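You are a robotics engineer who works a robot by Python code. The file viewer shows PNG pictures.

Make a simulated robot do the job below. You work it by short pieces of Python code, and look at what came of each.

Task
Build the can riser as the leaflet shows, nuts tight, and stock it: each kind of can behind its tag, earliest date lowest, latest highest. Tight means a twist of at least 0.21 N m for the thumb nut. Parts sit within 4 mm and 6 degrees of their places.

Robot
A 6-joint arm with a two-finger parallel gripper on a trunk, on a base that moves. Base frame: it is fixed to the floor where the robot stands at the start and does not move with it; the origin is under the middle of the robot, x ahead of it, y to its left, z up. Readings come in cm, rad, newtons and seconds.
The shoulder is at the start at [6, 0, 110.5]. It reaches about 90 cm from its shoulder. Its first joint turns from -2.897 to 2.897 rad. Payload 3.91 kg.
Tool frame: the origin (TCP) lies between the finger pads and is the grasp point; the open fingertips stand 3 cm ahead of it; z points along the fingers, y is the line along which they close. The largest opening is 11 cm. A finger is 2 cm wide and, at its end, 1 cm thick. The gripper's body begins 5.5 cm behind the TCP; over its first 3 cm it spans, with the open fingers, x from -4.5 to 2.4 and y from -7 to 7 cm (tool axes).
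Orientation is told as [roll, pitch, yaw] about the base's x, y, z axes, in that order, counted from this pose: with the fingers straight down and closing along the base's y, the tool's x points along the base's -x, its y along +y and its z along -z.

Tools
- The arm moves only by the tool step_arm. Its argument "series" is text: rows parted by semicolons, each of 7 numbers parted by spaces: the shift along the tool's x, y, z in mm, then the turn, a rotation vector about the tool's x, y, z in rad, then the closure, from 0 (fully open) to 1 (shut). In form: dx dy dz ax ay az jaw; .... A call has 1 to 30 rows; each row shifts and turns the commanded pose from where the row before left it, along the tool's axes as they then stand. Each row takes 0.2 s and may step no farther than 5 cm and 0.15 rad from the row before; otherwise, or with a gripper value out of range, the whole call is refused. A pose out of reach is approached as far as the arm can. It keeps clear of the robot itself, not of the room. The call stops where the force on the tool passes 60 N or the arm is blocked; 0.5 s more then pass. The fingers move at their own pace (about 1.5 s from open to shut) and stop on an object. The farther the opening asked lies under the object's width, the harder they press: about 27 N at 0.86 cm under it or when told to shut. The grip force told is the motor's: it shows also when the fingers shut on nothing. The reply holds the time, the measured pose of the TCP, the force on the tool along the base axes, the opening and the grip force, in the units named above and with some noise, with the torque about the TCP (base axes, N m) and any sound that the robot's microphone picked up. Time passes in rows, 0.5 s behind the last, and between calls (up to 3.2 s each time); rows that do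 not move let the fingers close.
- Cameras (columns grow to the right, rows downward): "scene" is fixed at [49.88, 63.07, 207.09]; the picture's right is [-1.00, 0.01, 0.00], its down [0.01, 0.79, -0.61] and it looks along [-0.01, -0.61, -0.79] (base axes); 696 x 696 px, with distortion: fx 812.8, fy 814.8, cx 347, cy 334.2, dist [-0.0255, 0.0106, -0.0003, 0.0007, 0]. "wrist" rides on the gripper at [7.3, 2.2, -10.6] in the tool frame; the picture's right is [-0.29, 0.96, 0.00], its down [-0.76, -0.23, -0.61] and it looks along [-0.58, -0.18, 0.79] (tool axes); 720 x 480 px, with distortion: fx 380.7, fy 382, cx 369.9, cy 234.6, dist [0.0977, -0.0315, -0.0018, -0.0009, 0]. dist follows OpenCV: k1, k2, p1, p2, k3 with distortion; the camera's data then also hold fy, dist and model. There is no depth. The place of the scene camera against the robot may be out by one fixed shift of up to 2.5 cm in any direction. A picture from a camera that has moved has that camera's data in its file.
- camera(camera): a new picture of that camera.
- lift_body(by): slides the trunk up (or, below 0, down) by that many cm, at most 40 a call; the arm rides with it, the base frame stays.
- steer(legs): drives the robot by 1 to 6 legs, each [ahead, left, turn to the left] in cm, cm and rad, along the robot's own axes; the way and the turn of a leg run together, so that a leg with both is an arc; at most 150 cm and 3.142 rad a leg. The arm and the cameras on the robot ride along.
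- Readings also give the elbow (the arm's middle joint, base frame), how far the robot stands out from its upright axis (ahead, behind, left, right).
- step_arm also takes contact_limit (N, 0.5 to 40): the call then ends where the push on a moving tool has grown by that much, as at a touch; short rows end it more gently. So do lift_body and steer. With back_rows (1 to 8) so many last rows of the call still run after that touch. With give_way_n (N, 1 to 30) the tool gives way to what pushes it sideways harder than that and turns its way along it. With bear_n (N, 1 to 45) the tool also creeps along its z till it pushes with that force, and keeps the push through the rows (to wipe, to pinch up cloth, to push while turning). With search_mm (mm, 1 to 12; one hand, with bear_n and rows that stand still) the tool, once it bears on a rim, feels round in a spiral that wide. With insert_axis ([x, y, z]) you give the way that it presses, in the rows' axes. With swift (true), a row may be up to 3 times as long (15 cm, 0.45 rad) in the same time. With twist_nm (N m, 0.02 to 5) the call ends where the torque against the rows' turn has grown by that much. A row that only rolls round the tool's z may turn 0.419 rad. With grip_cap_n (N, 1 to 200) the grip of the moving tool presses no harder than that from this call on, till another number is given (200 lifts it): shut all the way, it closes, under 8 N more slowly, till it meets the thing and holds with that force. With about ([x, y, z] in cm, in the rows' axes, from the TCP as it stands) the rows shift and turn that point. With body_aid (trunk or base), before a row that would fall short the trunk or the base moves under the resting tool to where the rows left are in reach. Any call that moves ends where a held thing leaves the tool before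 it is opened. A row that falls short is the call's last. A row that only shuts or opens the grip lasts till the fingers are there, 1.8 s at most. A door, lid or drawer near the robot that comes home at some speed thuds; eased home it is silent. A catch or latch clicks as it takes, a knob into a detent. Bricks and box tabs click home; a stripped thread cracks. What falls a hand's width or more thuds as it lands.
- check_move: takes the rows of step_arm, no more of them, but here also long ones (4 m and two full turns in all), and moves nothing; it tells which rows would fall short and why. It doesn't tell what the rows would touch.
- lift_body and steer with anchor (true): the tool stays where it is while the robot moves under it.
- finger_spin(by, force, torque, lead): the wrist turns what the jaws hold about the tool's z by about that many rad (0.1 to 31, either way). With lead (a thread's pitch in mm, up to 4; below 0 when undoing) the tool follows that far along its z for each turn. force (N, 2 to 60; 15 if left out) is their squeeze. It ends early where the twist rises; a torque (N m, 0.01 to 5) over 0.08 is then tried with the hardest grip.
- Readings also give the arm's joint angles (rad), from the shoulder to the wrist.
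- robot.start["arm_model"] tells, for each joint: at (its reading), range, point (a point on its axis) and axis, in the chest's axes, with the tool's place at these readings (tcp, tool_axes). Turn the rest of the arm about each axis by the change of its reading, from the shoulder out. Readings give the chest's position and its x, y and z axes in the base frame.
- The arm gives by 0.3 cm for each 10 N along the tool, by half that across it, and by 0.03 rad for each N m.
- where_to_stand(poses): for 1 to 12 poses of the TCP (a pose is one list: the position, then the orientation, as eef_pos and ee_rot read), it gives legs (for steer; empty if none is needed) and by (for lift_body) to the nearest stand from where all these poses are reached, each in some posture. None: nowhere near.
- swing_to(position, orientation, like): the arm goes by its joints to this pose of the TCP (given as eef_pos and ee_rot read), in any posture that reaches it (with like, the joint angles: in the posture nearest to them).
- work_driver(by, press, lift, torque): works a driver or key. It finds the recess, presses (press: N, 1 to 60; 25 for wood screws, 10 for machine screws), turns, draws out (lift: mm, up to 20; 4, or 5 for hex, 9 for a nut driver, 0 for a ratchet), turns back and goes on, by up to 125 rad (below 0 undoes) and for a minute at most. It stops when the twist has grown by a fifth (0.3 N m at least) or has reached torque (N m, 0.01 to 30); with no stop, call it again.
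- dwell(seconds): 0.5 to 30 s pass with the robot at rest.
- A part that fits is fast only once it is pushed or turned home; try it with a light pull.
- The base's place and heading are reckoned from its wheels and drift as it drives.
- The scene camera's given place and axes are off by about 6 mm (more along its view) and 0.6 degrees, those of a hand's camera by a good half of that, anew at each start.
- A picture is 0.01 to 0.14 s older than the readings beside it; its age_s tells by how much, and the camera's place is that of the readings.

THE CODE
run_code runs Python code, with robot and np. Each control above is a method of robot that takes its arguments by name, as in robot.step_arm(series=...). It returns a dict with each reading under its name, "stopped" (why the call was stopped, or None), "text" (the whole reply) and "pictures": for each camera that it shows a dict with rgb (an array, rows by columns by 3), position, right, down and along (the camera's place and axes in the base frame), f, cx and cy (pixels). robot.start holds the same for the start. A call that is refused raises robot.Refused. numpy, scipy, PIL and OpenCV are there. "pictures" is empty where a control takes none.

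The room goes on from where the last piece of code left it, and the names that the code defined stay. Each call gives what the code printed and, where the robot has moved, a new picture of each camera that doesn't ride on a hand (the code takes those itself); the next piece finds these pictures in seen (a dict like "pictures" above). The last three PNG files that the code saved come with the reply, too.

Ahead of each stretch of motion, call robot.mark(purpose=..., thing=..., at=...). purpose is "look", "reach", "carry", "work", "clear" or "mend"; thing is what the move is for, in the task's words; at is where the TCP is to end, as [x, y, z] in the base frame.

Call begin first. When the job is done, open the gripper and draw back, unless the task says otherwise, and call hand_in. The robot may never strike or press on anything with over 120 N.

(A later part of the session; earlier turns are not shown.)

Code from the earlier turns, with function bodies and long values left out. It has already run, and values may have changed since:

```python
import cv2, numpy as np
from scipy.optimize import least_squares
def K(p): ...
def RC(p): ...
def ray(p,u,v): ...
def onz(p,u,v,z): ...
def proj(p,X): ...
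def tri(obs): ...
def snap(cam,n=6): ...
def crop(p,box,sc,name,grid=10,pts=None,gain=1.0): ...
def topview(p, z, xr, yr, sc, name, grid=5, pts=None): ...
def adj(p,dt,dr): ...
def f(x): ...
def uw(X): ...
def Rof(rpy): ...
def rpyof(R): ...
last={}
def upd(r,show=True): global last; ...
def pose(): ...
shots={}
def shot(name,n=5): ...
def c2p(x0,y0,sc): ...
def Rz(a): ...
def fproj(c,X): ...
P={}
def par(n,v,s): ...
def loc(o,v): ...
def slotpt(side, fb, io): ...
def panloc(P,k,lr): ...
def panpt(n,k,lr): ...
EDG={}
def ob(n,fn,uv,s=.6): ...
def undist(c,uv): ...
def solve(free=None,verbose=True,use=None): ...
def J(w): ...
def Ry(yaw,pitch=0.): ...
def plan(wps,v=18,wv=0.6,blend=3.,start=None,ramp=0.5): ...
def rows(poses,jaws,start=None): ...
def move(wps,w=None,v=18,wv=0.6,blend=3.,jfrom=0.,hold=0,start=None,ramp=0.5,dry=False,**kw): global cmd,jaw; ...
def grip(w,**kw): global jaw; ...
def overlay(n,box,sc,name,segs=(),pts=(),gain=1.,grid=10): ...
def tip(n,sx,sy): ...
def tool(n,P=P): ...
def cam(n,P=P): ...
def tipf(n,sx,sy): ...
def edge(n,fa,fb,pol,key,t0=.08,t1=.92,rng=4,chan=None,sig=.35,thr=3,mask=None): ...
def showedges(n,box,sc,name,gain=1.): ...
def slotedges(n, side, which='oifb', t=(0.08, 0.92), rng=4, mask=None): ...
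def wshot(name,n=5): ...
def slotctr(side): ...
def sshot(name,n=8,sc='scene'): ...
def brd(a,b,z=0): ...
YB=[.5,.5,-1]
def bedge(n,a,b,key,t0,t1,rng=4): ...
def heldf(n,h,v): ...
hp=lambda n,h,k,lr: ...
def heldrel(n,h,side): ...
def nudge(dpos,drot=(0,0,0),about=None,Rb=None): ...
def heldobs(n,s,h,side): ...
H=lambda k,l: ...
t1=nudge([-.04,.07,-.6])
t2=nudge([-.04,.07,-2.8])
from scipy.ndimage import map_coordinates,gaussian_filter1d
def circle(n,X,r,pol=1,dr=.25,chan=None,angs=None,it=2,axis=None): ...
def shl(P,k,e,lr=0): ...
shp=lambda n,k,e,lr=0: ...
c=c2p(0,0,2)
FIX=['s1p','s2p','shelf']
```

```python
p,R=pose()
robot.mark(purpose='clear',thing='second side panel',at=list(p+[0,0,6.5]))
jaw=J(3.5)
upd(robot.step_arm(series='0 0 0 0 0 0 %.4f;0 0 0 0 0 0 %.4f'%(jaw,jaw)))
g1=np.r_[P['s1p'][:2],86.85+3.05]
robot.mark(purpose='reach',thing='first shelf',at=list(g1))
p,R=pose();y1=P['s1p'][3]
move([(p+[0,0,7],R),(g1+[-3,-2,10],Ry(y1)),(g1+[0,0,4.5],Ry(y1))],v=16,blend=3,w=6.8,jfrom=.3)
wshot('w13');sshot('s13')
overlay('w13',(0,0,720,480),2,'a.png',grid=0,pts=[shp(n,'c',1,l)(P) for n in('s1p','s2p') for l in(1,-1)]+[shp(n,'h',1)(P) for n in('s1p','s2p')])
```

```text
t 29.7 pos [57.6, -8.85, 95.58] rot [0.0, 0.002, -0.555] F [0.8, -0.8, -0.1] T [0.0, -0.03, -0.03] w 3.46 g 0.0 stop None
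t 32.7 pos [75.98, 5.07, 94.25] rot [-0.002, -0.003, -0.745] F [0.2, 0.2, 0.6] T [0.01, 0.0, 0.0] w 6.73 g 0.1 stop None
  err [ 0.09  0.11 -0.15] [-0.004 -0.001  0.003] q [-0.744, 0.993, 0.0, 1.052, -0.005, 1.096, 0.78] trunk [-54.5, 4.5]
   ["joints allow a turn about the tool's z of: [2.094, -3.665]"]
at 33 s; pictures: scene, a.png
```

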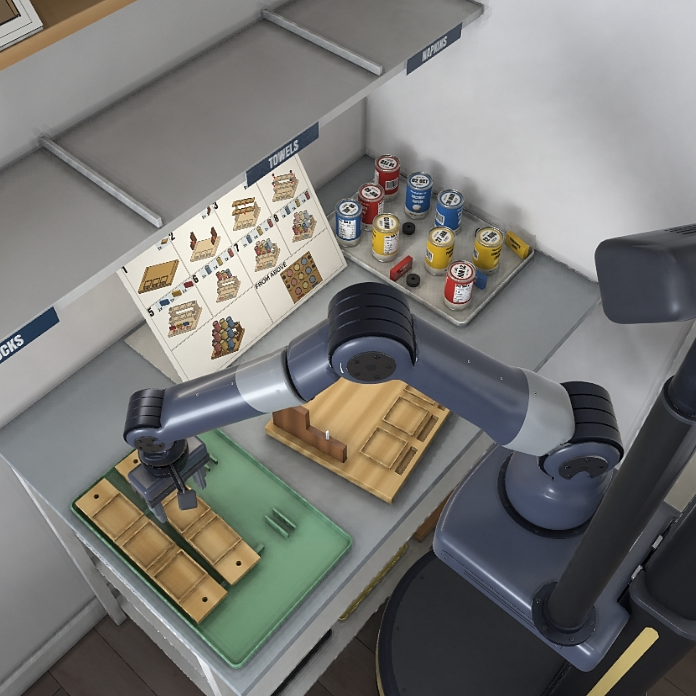

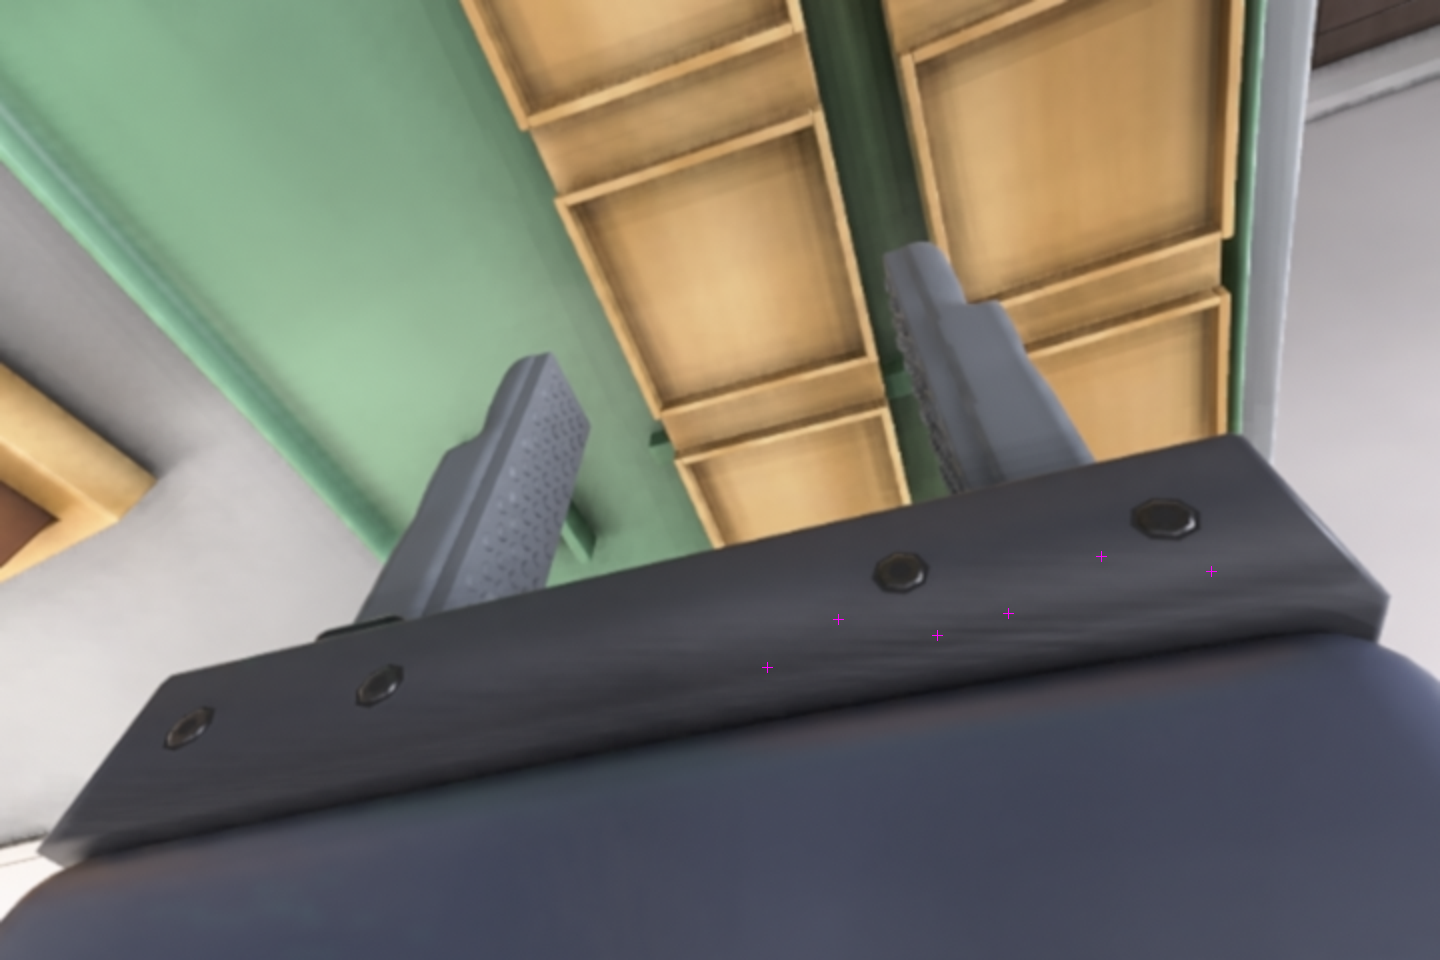

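```python
crop(shots['w13'],(220,0,480,280),4,'a.png');crop(shots['w13'],(430,0,680,230),5,'b.png')
```

```text
at 33 s; pictures: a.png, b.png
```

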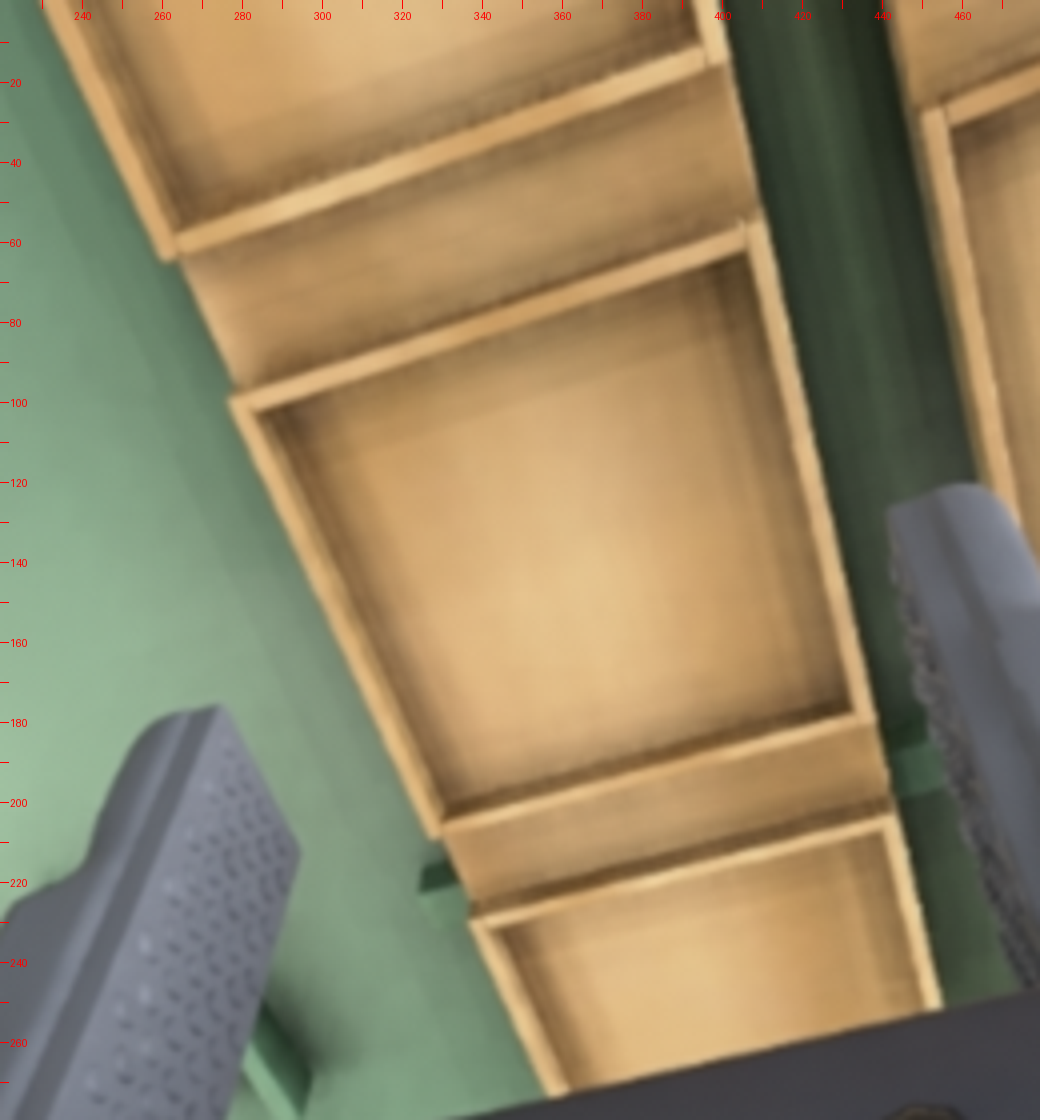

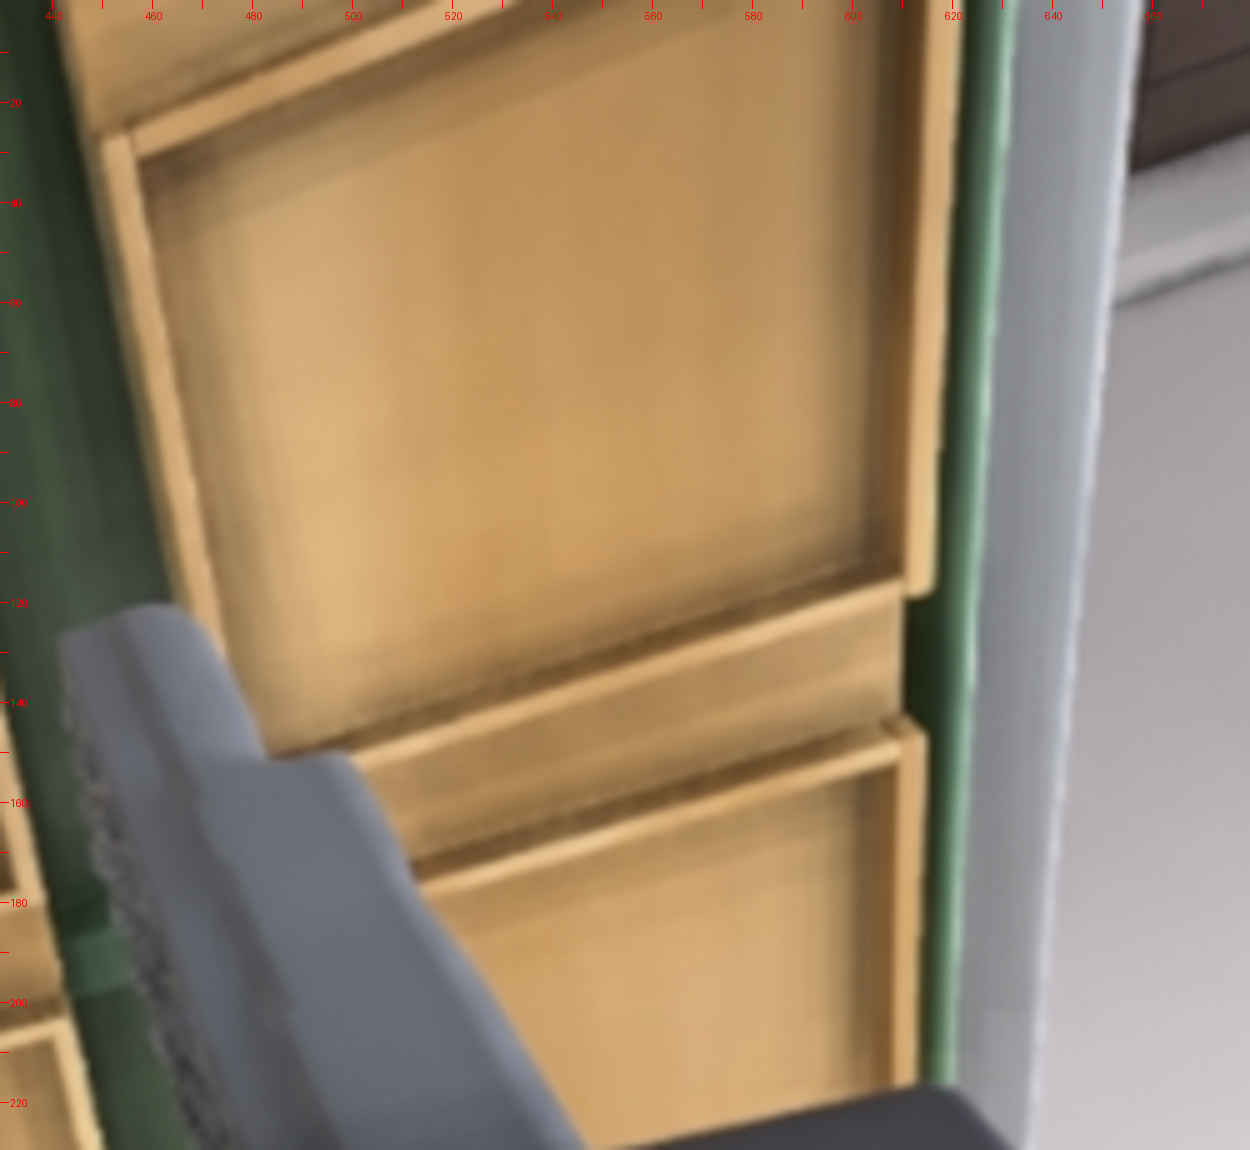

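```python
par('pock',[7.3,3.0,3.05,.4],[.5,.3,.3,.2]) # pitch, half length, half width, rim height
def pkl(P,k,e,lr): pi,ph,pw,rh=P['pock'];return [k*pi+e*ph,lr*pw,rh]
pkp=lambda n,k,e,lr:(lambda P:loc(P[n],pkl(P,k,e,lr)))
c=c2p(220,0,4)
for a,xy in [((-1,1,-1),(163,264)),((-1,1,1),(728,60)),((0,-1,-1),(226,401)),((0,-1,1),(766,219)),((0,1,-1),(430,842)),((0,1,1),(878,720)),((1,-1,-1),(468,920)),((1,-1,1),(895,813))]: ob('w13',pkp('s1p',*a),c(*xy),.6)
c=c2p(430,0,5)
for a,xy in [((0,-1,-1),(99,143)),((0,1,1),(936,591)),((1,-1,1),(927,734))]: ob('w13',pkp('s2p',*a),c(*xy),.6)
c=c2p(470,0,4)
for a,xy in [((-1,-1,-1),(107,456)),((-1,-1,1),(689,313)),((-1,1,-1),(130,872)),((-1,1,1),(609,776)),((0,-1,-1),(132,948))]: ob('w3',pkp('s1p',*a),c(*xy),.7)
for a,xy in [((-1,-1,-1),(838,228)),((-1,1,-1),(751,719)),((0,-1,-1),(734,808))]: ob('w3',pkp('s2p',*a),c(*xy),.7)
c=c2p(430,0,4)
for n,a,xy in [('s1p',(1,-1,-1),(82,55)),('s1p',(1,1,-1),(124,470)),('s1p',(1,1,1),(518,365)),('s2p',(1,1,-1),(681,292)),('s2p',(1,1,1),(1148,144))]: ob('w9',pkp(n,*a),c(*xy),.7)
ob('w13',brd(1,1),c2p(0,0,2)(118,522),1.)
solve(verbose=False)
for k in('s1p','s2p','shelf','pock','n_w13','board','mount'): print(k,P[k].round(4).tolist())
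# tray rim: outer top edge in w13 against other views
def inS2(X): return Rz(P['s2p'][3]).T@(X-P['s2p'][:3])
c=c2p(430,0,5)
for z in (87.0,87.4,87.8):
    print(z,[inS2(onz(cam('w13'),*c(*xy),z)).round(2).tolist() for xy in ((1008,20),(985,450),(953,1000))],[inS2(onz(cam('s0'),*c2p(60,390,4)(*xy),z)).round(2).tolist() for xy in ((200,628),(400,812))])
```

```text
{'s0': 0.41, 'w1': 0.52, 'w0': 0.47, 'w2': 0.37, 'w3': 0.45, 'w5': 0.48, 'w9': 0.54, 'w10': 0.57, 'w11': 0.59, 'w13': 0.34, 'w1e': 0.13, 's0e': 0.12, 'w2e': 0.08, 'w3e': 0.12, 'w0e': 0.1, 'w5e': 0.39, 's5e': 0.16, 'w6e': 0.07, 'w9e': 0.13, 'w11e': 0.32, 's11e': 0.15}
s1p [75.936, 4.9589, 87.8339, -0.7467]
s2p [80.7927, 11.0376, 87.8289, -0.7011]
shelf [29.0145, 6.0422, 0.9645, 12.7711, -0.0085]
pock [7.3968, 2.9945, 2.9975, 0.5058]
n_w13 [-0.0268, -0.0785, 0.0279, -0.001, 0.0011, -0.0008]
board [49.8831, -18.9274, 88.02, -0.5525]
mount [-0.1262, 0.4409, -0.3021, 0.0069, -0.0048, 0.0111]
87.0 [[-0.93, 3.94, -0.83], [2.56, 3.98, -0.83], [8.74, 3.95, -0.83]] [[4.78, 3.94, -0.83], [-6.63, 3.67, -0.83]]
87.4 [[-1.06, 3.75, -0.43], [2.36, 3.78, -0.43], [8.4, 3.76, -0.43]] [[4.57, 3.99, -0.43], [-6.8, 3.72, -0.43]]
87.8 [[-1.19, 3.56, -0.03], [2.15, 3.59, -0.03], [8.06, 3.57, -0.03]] [[4.36, 4.05, -0.03], [-6.97, 3.78, -0.03]]
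at 33 s; pictures: none, as the robot has not moved
```

```python
y1=P['s1p'][3];g1=np.r_[P['s1p'][:2],89.9]-P['n_w13'][:3]
robot.mark(purpose='reach',thing='first shelf',at=list(g1))
r=move([(g1+[0,0,2.2],Ry(y1)),(g1,Ry(y1))],v=2.5,contact_limit=5,ramp=.2,blend=.5)
wshot('w14')
overlay('w14',(170,0,570,330),3,'a.png',pts=[pkp('s1p',k,e,l)(P) for k in(-1,0) for e in(1,-1) for l in(1,-1)])
```

```text
t 35.0 pos [75.9, 4.96, 89.87] rot [-0.002, -0.003, -0.745] F [-0.7, 0.0, -0.8] T [0.02, 0.0, 0.03] w 6.73 g 0.1 stop None
  err [-0.06 -0.08 -0.  ] [-0.004 -0.001  0.002] q [-0.745, 1.066, 0.0, 1.059, -0.005, 1.014, 0.782] trunk [-54.5, 4.5]
   ["joints allow a turn about the tool's z of: [2.094, -3.665]"]
at 35 s; pictures: scene, a.png
```

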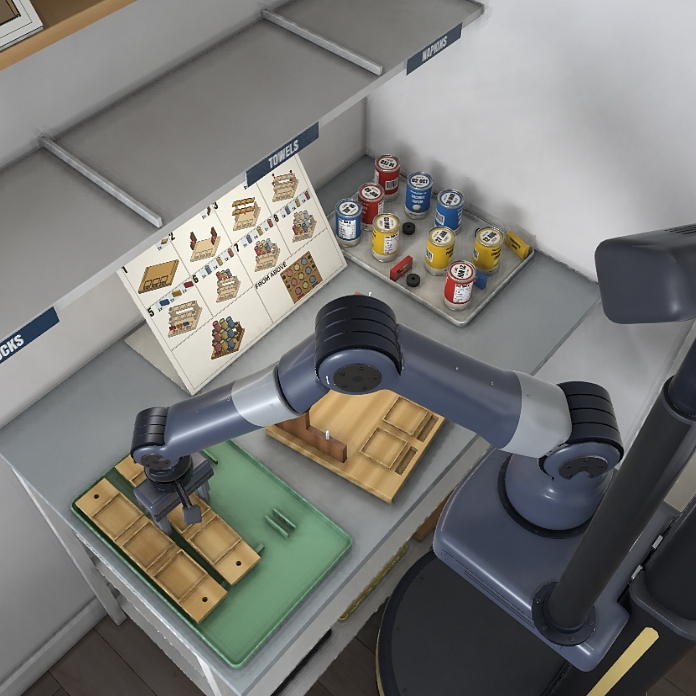

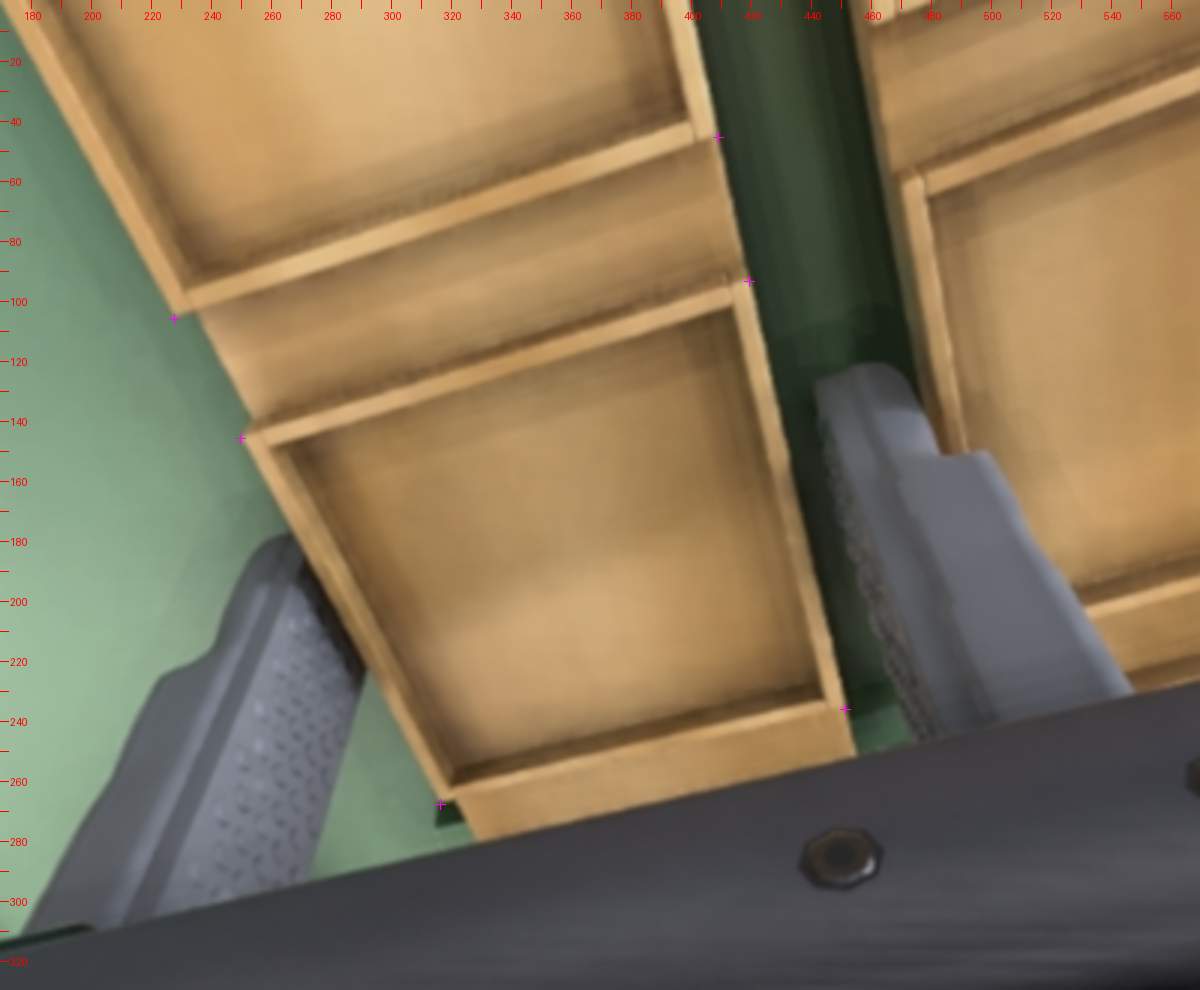

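```python
c=c2p(170,0,3)
for a,xy in [((-1,1,-1),(176,316)),((-1,1,1),(718,136)),((0,-1,-1),(243,435)),((0,-1,1),(750,280)),((0,1,-1),(443,801)),((0,1,1),(845,707))]: ob('w14',pkp('s1p',*a),c(*xy),.7)
grip(0)
assert 5.6<last['grip_width']<6.3
wshot('w15')
p,R=pose();by=P['board'][3];ys=by-np.pi/2
zs=P['board'][2]-1.35
lowc=loc(P['board'],[P['panel'][5],0,0]);h=np.r_[lowc[:2],zs+5.35+1.93+.9+3.05];print(h)
robot.mark(purpose='carry',thing='first shelf',at=list(h-[0,0,2.8]))
up=np.r_[p[:2],103.8]+[-1,-.5,0]
over=np.r_[(h-Rz(by)@[.6,0,0])[:2],103.8]
move([(p+[0,0,3],R),(up,Ry(y1-.12)),(over,Ry(ys)),(h,Ry(ys))],v=16,wv=.65,blend=2.5)
wshot('w16');sshot('s16')
overlay('w16',(0,0,720,480),2,'a.png',grid=0)
crop(shots['s16'],(255,280,485,510),5,'b.png')
```

```text
t 36.1 pos [75.89, 4.96, 90.0] rot [0.004, 0.002, -0.743] F [-0.8, -1.6, -0.4] T [-0.08, -0.05, -0.02] w 5.97 g 26.9 stop None
[ 46.722 -16.978  97.9  ]
t 41.1 pos [46.82, -16.88, 97.92] rot [0.001, -0.003, -2.127] F [1.0, 0.9, -1.1] T [0.01, 0.01, 0.02] w 5.97 g 27.4 stop None
  err [0.1  0.1  0.02] [-0.003  0.001 -0.004] q [-0.099, 0.456, 0.0, 1.916, -0.003, 0.768, 1.515] trunk [-54.5, 4.5]
   ["joints allow a turn about the tool's z of: [1.396, -4.538]"]
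at 41 s; pictures: scene, a.png, b.png
```

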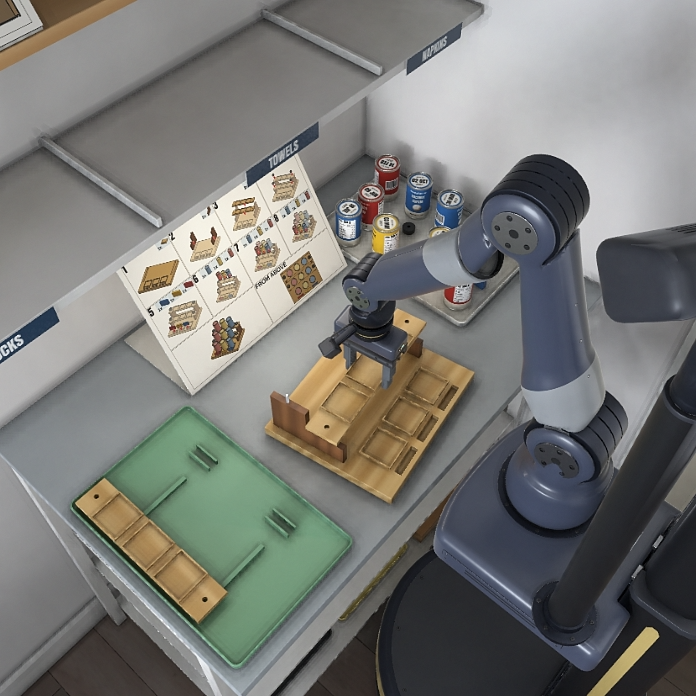

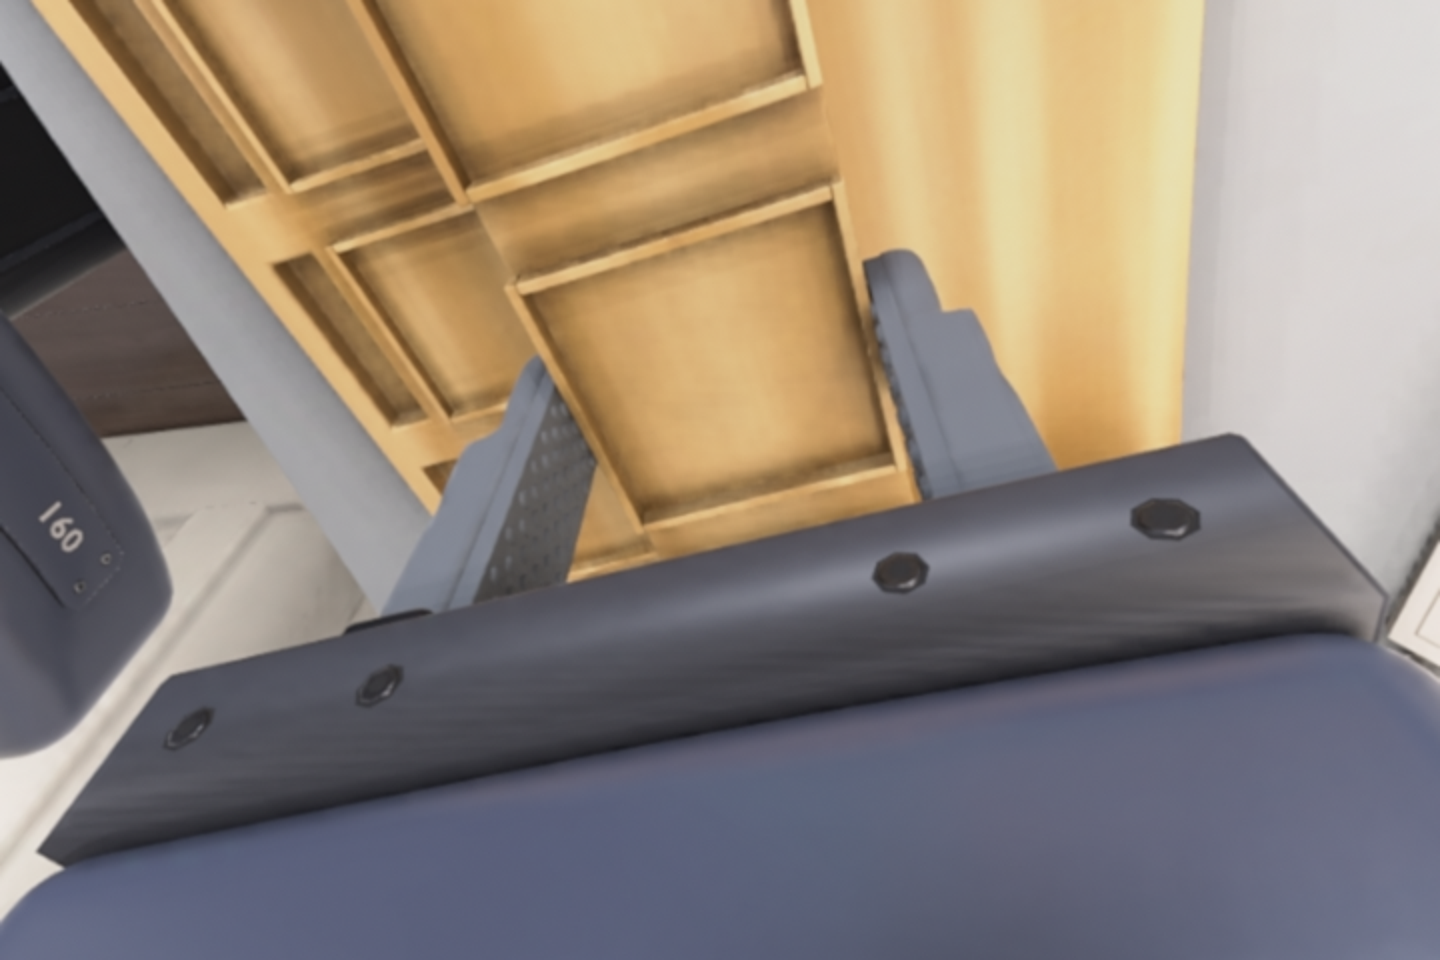

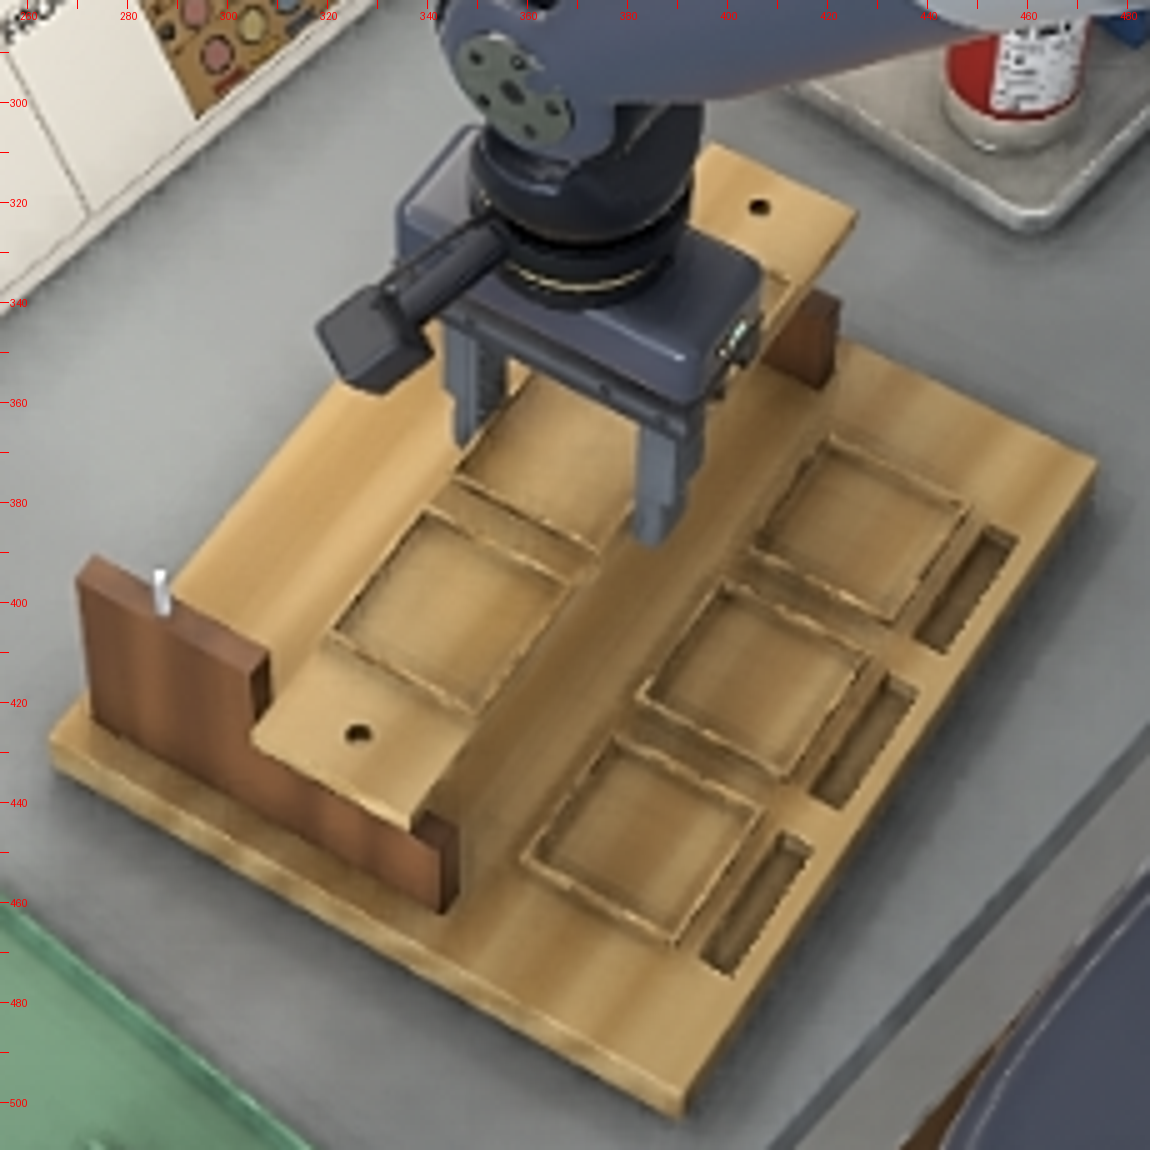

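```python
crop(shots['w16'],(80,50,280,270),5,'a.png');crop(shots['w16'],(215,20,475,290),4,'b.png')
crop(shots['s11'],(360,305,440,365),12,'c.png')
```

```text
at 41 s; pictures: a.png, b.png, c.png
```

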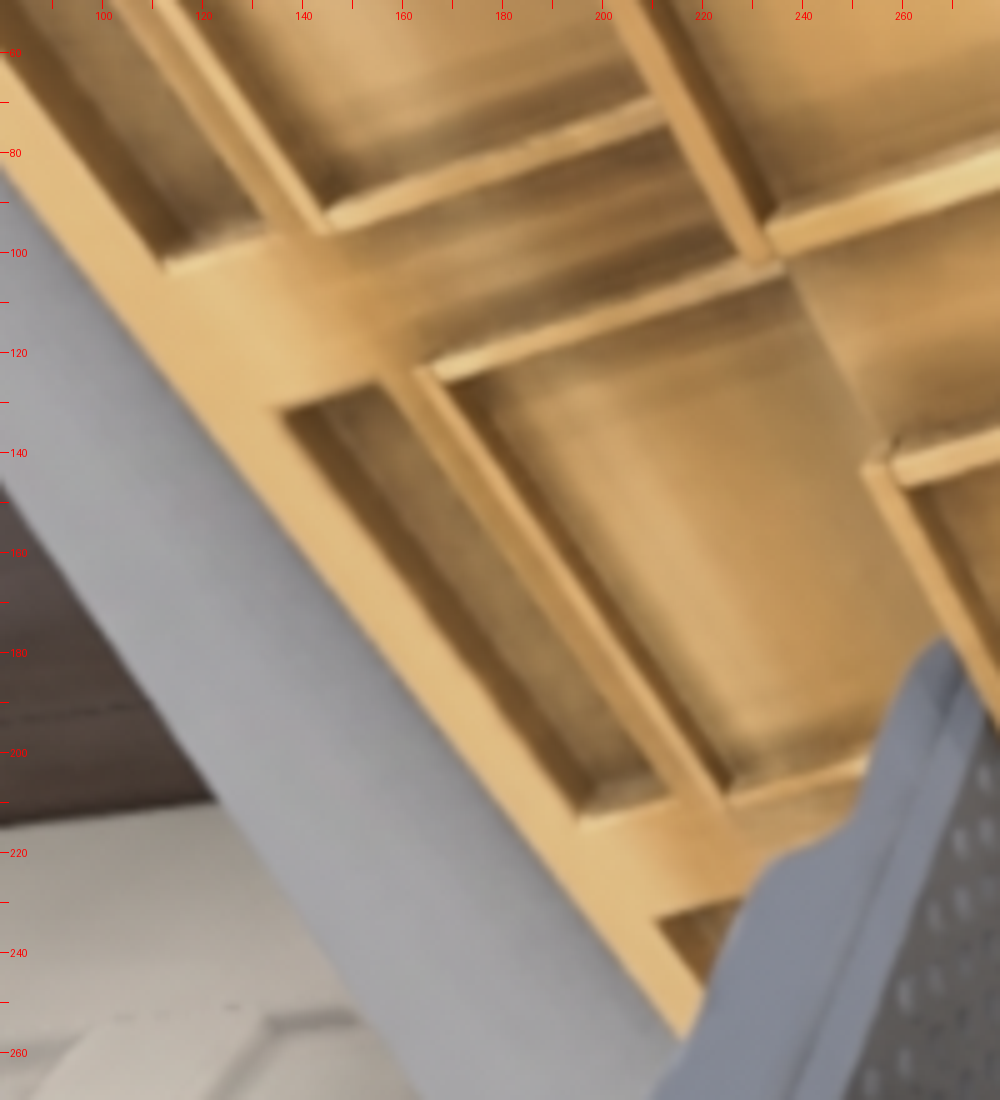

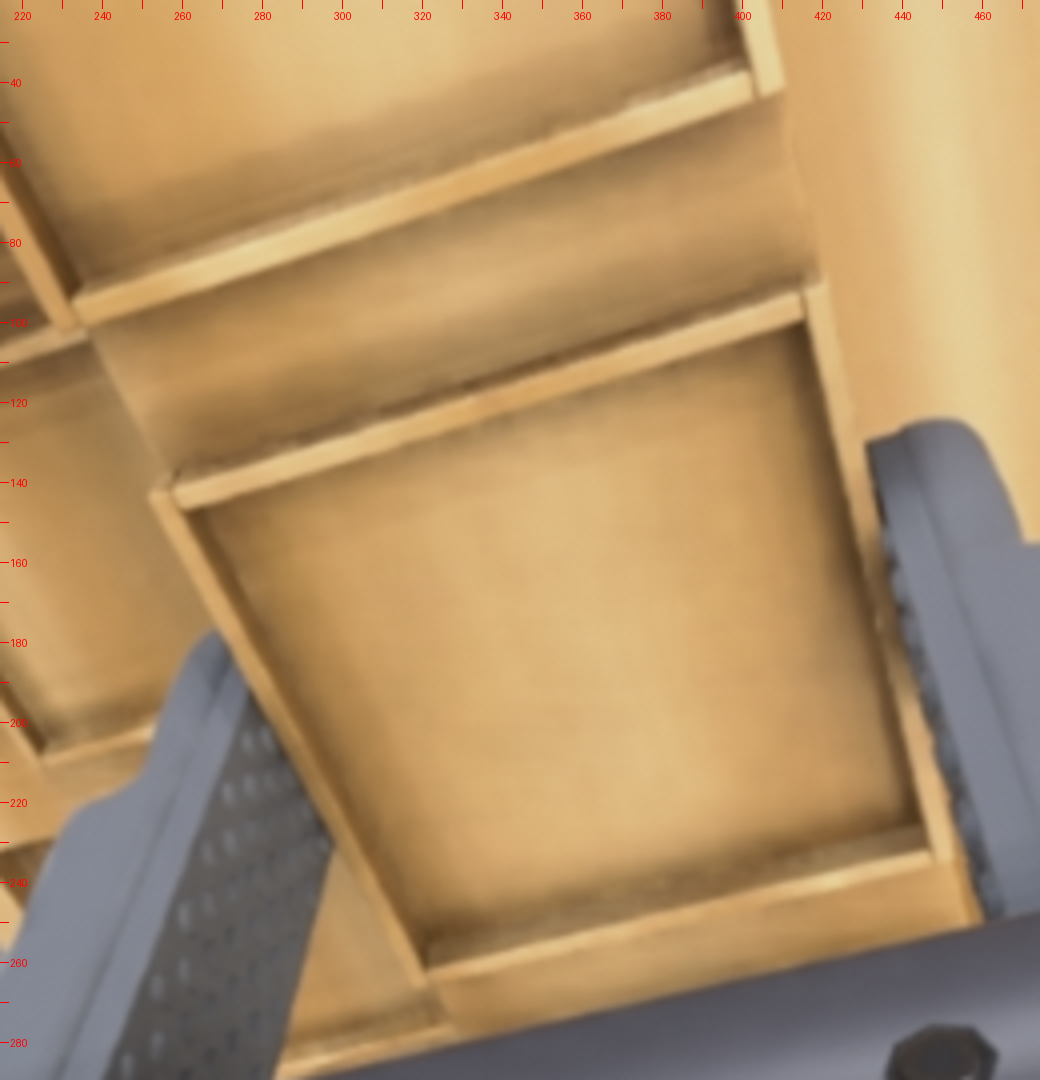

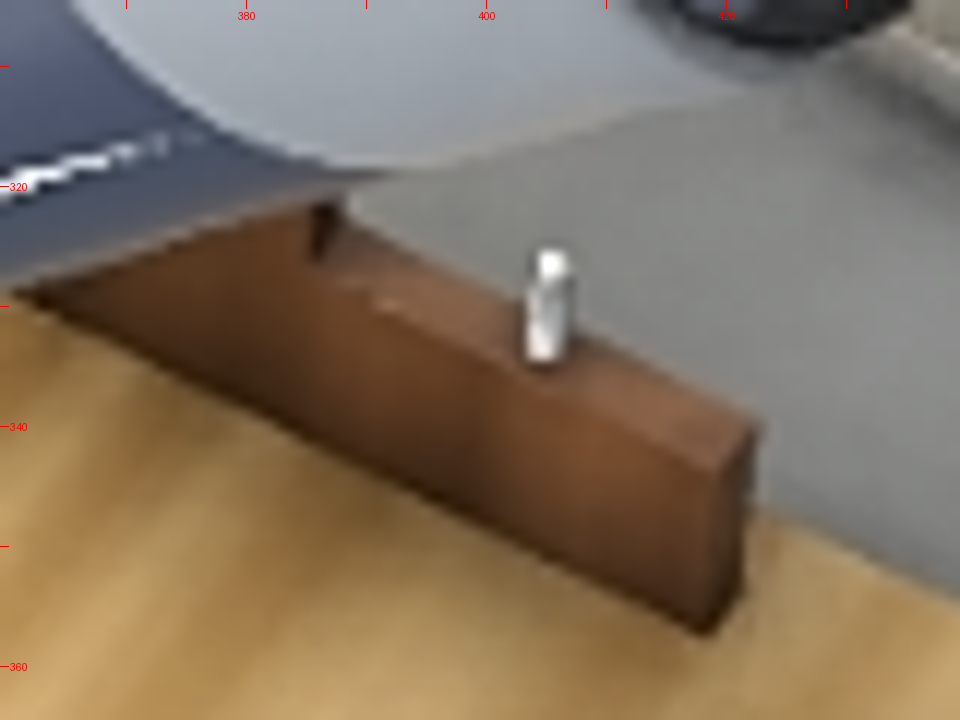

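```python
par('tag',[-15.5,5.3,1.2],[1,.5,.3]) # a of centre, length, width
tsp=lambda k,fb,lr:(lambda P:loc(P['board'],[P['tag'][0]+fb*P['tag'][2]/2,k*P['pock'][0]+lr*P['tag'][1]/2,0]))
c=c2p(255,280,5)
for a,xy in [((-1,1,-1),(988,524)),((-1,-1,-1),(1019,538)),((-1,-1,1),(945,654)),((-1,1,1),(914,638)),((0,1,-1),(890,673)),((0,-1,-1),(919,689)),((0,-1,1),(839,809)),((0,1,1),(808,793)),((1,1,-1),(783,830)),((1,-1,-1),(814,848)),((1,-1,1),(729,978)),((1,1,1),(698,960))]: ob('s16',tsp(*a),c(*xy),.5)
c=c2p(80,50,5)
for a,xy in [((1,-1,-1),(163,266)),((1,1,-1),(278,230)),((0,-1,1),(276,412)),((0,1,1),(378,378)),((0,-1,-1),(577,820)),((0,1,-1),(678,794)),((-1,-1,1),(652,921))]: ob('w16',tsp(*a),c(*xy),.6)
c=c2p(0,0,5)
for a,xy in [((-1,-1,-1),(68,144)),((-1,1,-1),(133,216)),((-1,1,1),(338,69))]: ob('w1',tsp(*a),c(*xy),.6)
c=c2p(0,50,3)
for a,xy in [((1,-1,-1),(291,175)),((1,-1,1),(464,219)),((0,-1,-1),(46,111)),((0,-1,1),(236,159))]: ob('w0',tsp(*a),c(*xy),.7)
par('h1',[0,0,2.1,0,0,0],[.3,.1,.3,.015,.015,.008])
def shobs(n,h,clicks,c):
    for a,xy in clicks: ob(n,heldf(n,h,lambda P,a=a:pkl(P,*a)),c(*xy),.7)
shobs('w16','h1',[((-1,1,-1),(58,337)),((-1,1,1),(786,90)),((0,-1,-1),(147,492)),((0,-1,1),(826,281)),((0,1,-1),(414,988)),((0,1,1),(957,860))],c2p(215,20,4))
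hh=lambda n,h,k,e,l=0:heldf(n,h,lambda P:shl(P,k,e,l))
c=c2p(255,280,5)
for e,xy in((-1,(358,733)),(1,(759,206))):
    X0=onz(cam('s16'),*c(*xy),hh('w16','h1','h',e)(P)[2]);X,r,_=circle('s16',X0,.39);uv=fproj(cam('s16'),X)[0];print(uv,c(*xy),r);ob('s16',hh('w16','h1','h',e),uv,.2)
print(bedge('w16',(1,1),(1,-1),'back',.25,.7,rng=6),bedge('w16',(-1,1),(-1,-1),'front',.25,.75,rng=6),bedge('s16',(-1,1),(-1,-1),'front',.05,.95,rng=2))
EDG.pop(('s16','front'))
for n,side in(('rA',-1),('rB',1)): par(n,np.r_[slotctr(side)[:2],P['board'][2]-1.35,P['board'][3]],[.1,.1,.15,.006])
def pedges(s,n,lst):
    out=[]
    for a,b,t0,t1,ch in lst: out.append(edge(s,panpt(n,*a),panpt(n,*b),0,(n,a,b),t0,t1,rng=1.6,chan=ch))
    return out
print(pedges('s11','rA',[(('lf',-1),('lb',-1),.05,.35,YB),(('bf',-1),('lf',-1),.6,.95,YB)]))
print(pedges('s16','rB',[(('bb',1),('hb',1),.2,.9,None),(('bf',-1),('lf',-1),.35,.9,None),(('hf',-1),('hb',-1),.05,.4,None),(('hb',1),('hb',-1),.2,.8,YB)]))
ob('s11',panpt('rA','s1',0),c2p(360,305,12)(552,264),.4);ob('s11',panpt('rA','lf',-1),c2p(360,305,12)(765,425),.4);ob('s11',panpt('rA','lf',1),c2p(360,305,12)(720,468),.5)
ob('s12',panpt('rB','s1',0),c2p(255,370,9)(652,555),.4);ob('s16',panpt('rB','s2',0),c2p(255,280,5)(160,572),.5)
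solve(verbose=False)
def inb(X): return Rz(P['board'][3]).T@(X-P['board'][:3])
for k in('h1','n_w16','tag','board','mount'): print(k,P[k].round(4).tolist())
for n,e in(('rA',1),('rB',-1)): print(n,'stud',inb(panpt(n,'s1',0)(P)),inb(panpt(n,'s2',0)(P)),'hole bottom',inb(heldf('w16','h1',lambda P:[e*P['shelf'][3],0,-1])(P)))
```

```text
[326.195 426.49 ] (326.1, 426.1) 0.38131274152036715
[406.471 321.016] (406.3, 320.7) 0.3508418798702499
13 23 24
[3, 2]
[4, 3, 3, 3]
{'s0': 0.42, 'w1': 0.52, 'w0': 0.5, 'w2': 0.37, 'w3': 0.45, 'w5': 0.48, 'w9': 0.54, 'w10': 0.61, 'w11': 0.61, 'w13': 0.35, 'w14': 0.24, 's16': 0.32, 'w16': 0.49, 's11': 0.39, 's12': 0.08, 'w1e': 0.14, 's0e': 0.13, 'w2e': 0.09, 'w3e': 0.12, 'w0e': 0.13, 'w5e': 0.39, 's5e': 0.16, 'w6e': 0.07, 'w9e': 0.12, 'w11e': 0.32, 's11e': 0.17, 'w16e': 0.1, 's16e': 0.12}
h1 [-0.0021, -0.0168, 2.0365, -0.0011, -0.004, -0.0006]
n_w16 [-0.006, 0.0861, -0.0984, 0.0015, -0.0001, -0.0003]
tag [-15.646, 5.7198, 1.3084]
board [49.8754, -18.9581, 87.9577, -0.5523]
mount [-0.1536, 0.4443, -0.28, 0.0074, -0.0034, 0.011]
rA stud [ -3.655 -12.716   6.038] [  3.916 -12.727  10.465] hole bottom [ -3.803 -12.549   6.9  ]
rB stud [-3.708 12.802  6.085] [ 3.863 12.819 10.512] hole bottom [-3.71  13.     6.755]
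at 41 s; pictures: none, as the robot has not moved
```

```python
ctr=heldf('w16','h1',lambda P:[0,0,-1])(P)
tg=nudge([.075,-.18,-.45],[.005,0,.0058],about=ctr)
robot.mark(purpose='carry',thing='first shelf',at=list(tg[0]-[0,0,2.2]))
move([tg],v=3)
def tagedges(n,ks,rng=4):
    c=cam(n);r=[]
    for k in ks:
        cc=(tsp(k,1,1)(P)+tsp(k,-1,-1)(P))/2
        for key,a,b,t in(('f',(k,-1,-1),(k,-1,1),(.1,.9)),('l',(k,-1,1),(k,1,1),(.25,.75))):
            fa,fb=tsp(*a),tsp(*b);mid=(fa(P)+fb(P))/2
            u=fproj(c,np.array([mid,mid+(fb(P)-fa(P))*.01,mid+(cc-mid)*.01]));d=u[1]-u[0];pol=-np.sign(np.array([-d[1],d[0]])@(u[2]-u[0]))
            r.append(edge(n,fa,fb,pol,('tag',k,key),*t,rng=rng))
    return r
def shelfcheck(w,s,h,stud,es=(-1,1)):
    print(tagedges(w,(0,),rng=6),bedge(w,(1,1),(1,-1),'back',.3,.7,rng=6),bedge(w,(-1,1),(-1,-1),'front',.3,.75,rng=6))
    solve(free=['n_'+w],use=[w],verbose=False)
    for e in es:
        X,r,_=circle(s,hh(w,h,'h',e)(P),.38);ob(s,hh(w,h,'h',e),fproj(cam(s),X)[0],.2);print('scene minus model',inb(X)-inb(hh(w,h,'h',e)(P)),r)
    solve(free=['n_'+w],use=[w,s],verbose=False);out=[]
    for n,e in(('rA',1),('rB',-1)):
        d=inb(panpt(n,stud,0)(P))-inb(heldf(w,h,lambda P:[e*P['shelf'][3],0,-1])(P));print(n,'stud minus hole',d);out.append(d)
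    return out
wshot('w17');sshot('s17');shelfcheck('w17','s17','h1','s1')
crop(shots['s17'],(255,280,485,510),5,'b.png')
```

```text
t 42.4 pos [46.74, -17.05, 97.44] rot [0.002, -0.006, -2.117] F [0.1, 0.9, -1.6] T [-0.02, -0.03, 0.0] w 5.97 g 26.9 stop None
  err [-0.04  0.04 -0.03] [-0.007  0.003  0.004] q [-0.093, 0.468, 0.0, 1.916, -0.003, 0.756, 1.499] trunk [-54.5, 4.5]
   ["joints allow a turn about the tool's z of: [1.396, -4.363]"]
[16, 3] 14 23
{'w17e': 0.1}
scene minus model [ 0.056 -0.004  0.   ] 0.39566663292309034
scene minus model [0.014 0.021 0.   ] 0.3568633639937235
{'s17': 0.09, 'w17e': 0.1}
rA stud minus hole [-0.062 -0.021 -0.403]
rB stud minus hole [ 0.038 -0.052 -0.151]
at 42 s; pictures: scene, b.png
```

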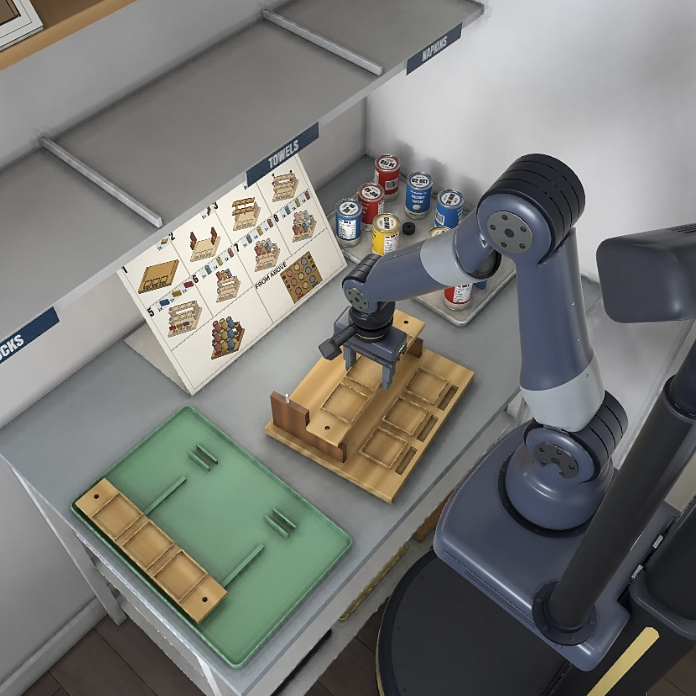

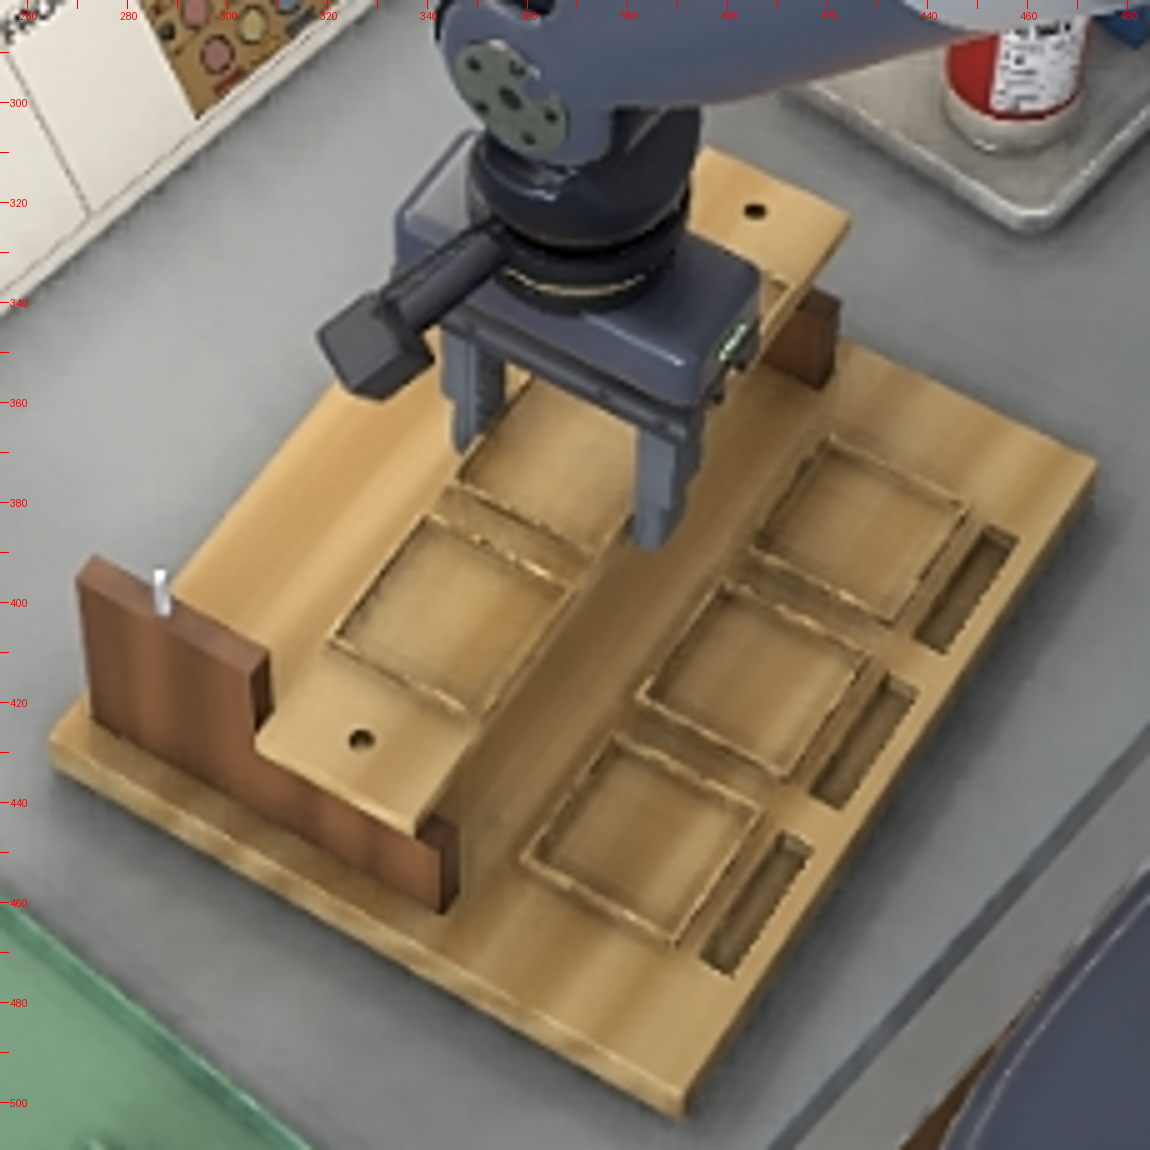

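```python
tg=nudge([0,-.03,-2.6])
robot.mark(purpose='carry',thing='first shelf',at=list(tg[0]+[0,0,.4]))
move([tg],v=2,contact_limit=4,ramp=.2)
wshot('w18');sshot('s18')
for e in(1,-1): print(inb(heldf('w18','h1',lambda P:[e*P['shelf'][3],0,-1])(P)))
crop(shots['s18'],(255,280,485,510),5,'b.png')
overlay('w18',(170,0,570,330),2,'a.png',pts=[heldf('w18','h1',lambda P:pkl(P,k,e,l))(P) for k in(-1,0) for e in(1,-1) for l in(1,-1)])
```

```text
t 44.4 pos [46.61, -17.08, 94.96] rot [0.001, -0.001, -2.118] F [0.6, 0.4, 1.3] T [0.1, -0.03, 0.07] w 5.97 g 27.5 stop None
  err [-0.11 -0.    0.12] [ 0.005 -0.002 -0.001] q [-0.087, 0.529, 0.0, 1.934, 0.002, 0.677, 1.494] trunk [-54.5, 4.5]
   ["joints allow a turn about the tool's z of: [1.396, -4.363]"]
[ -3.651 -12.983   3.977]
[-3.796 12.566  3.85 ]
at 44 s; pictures: scene, b.png, a.png
```

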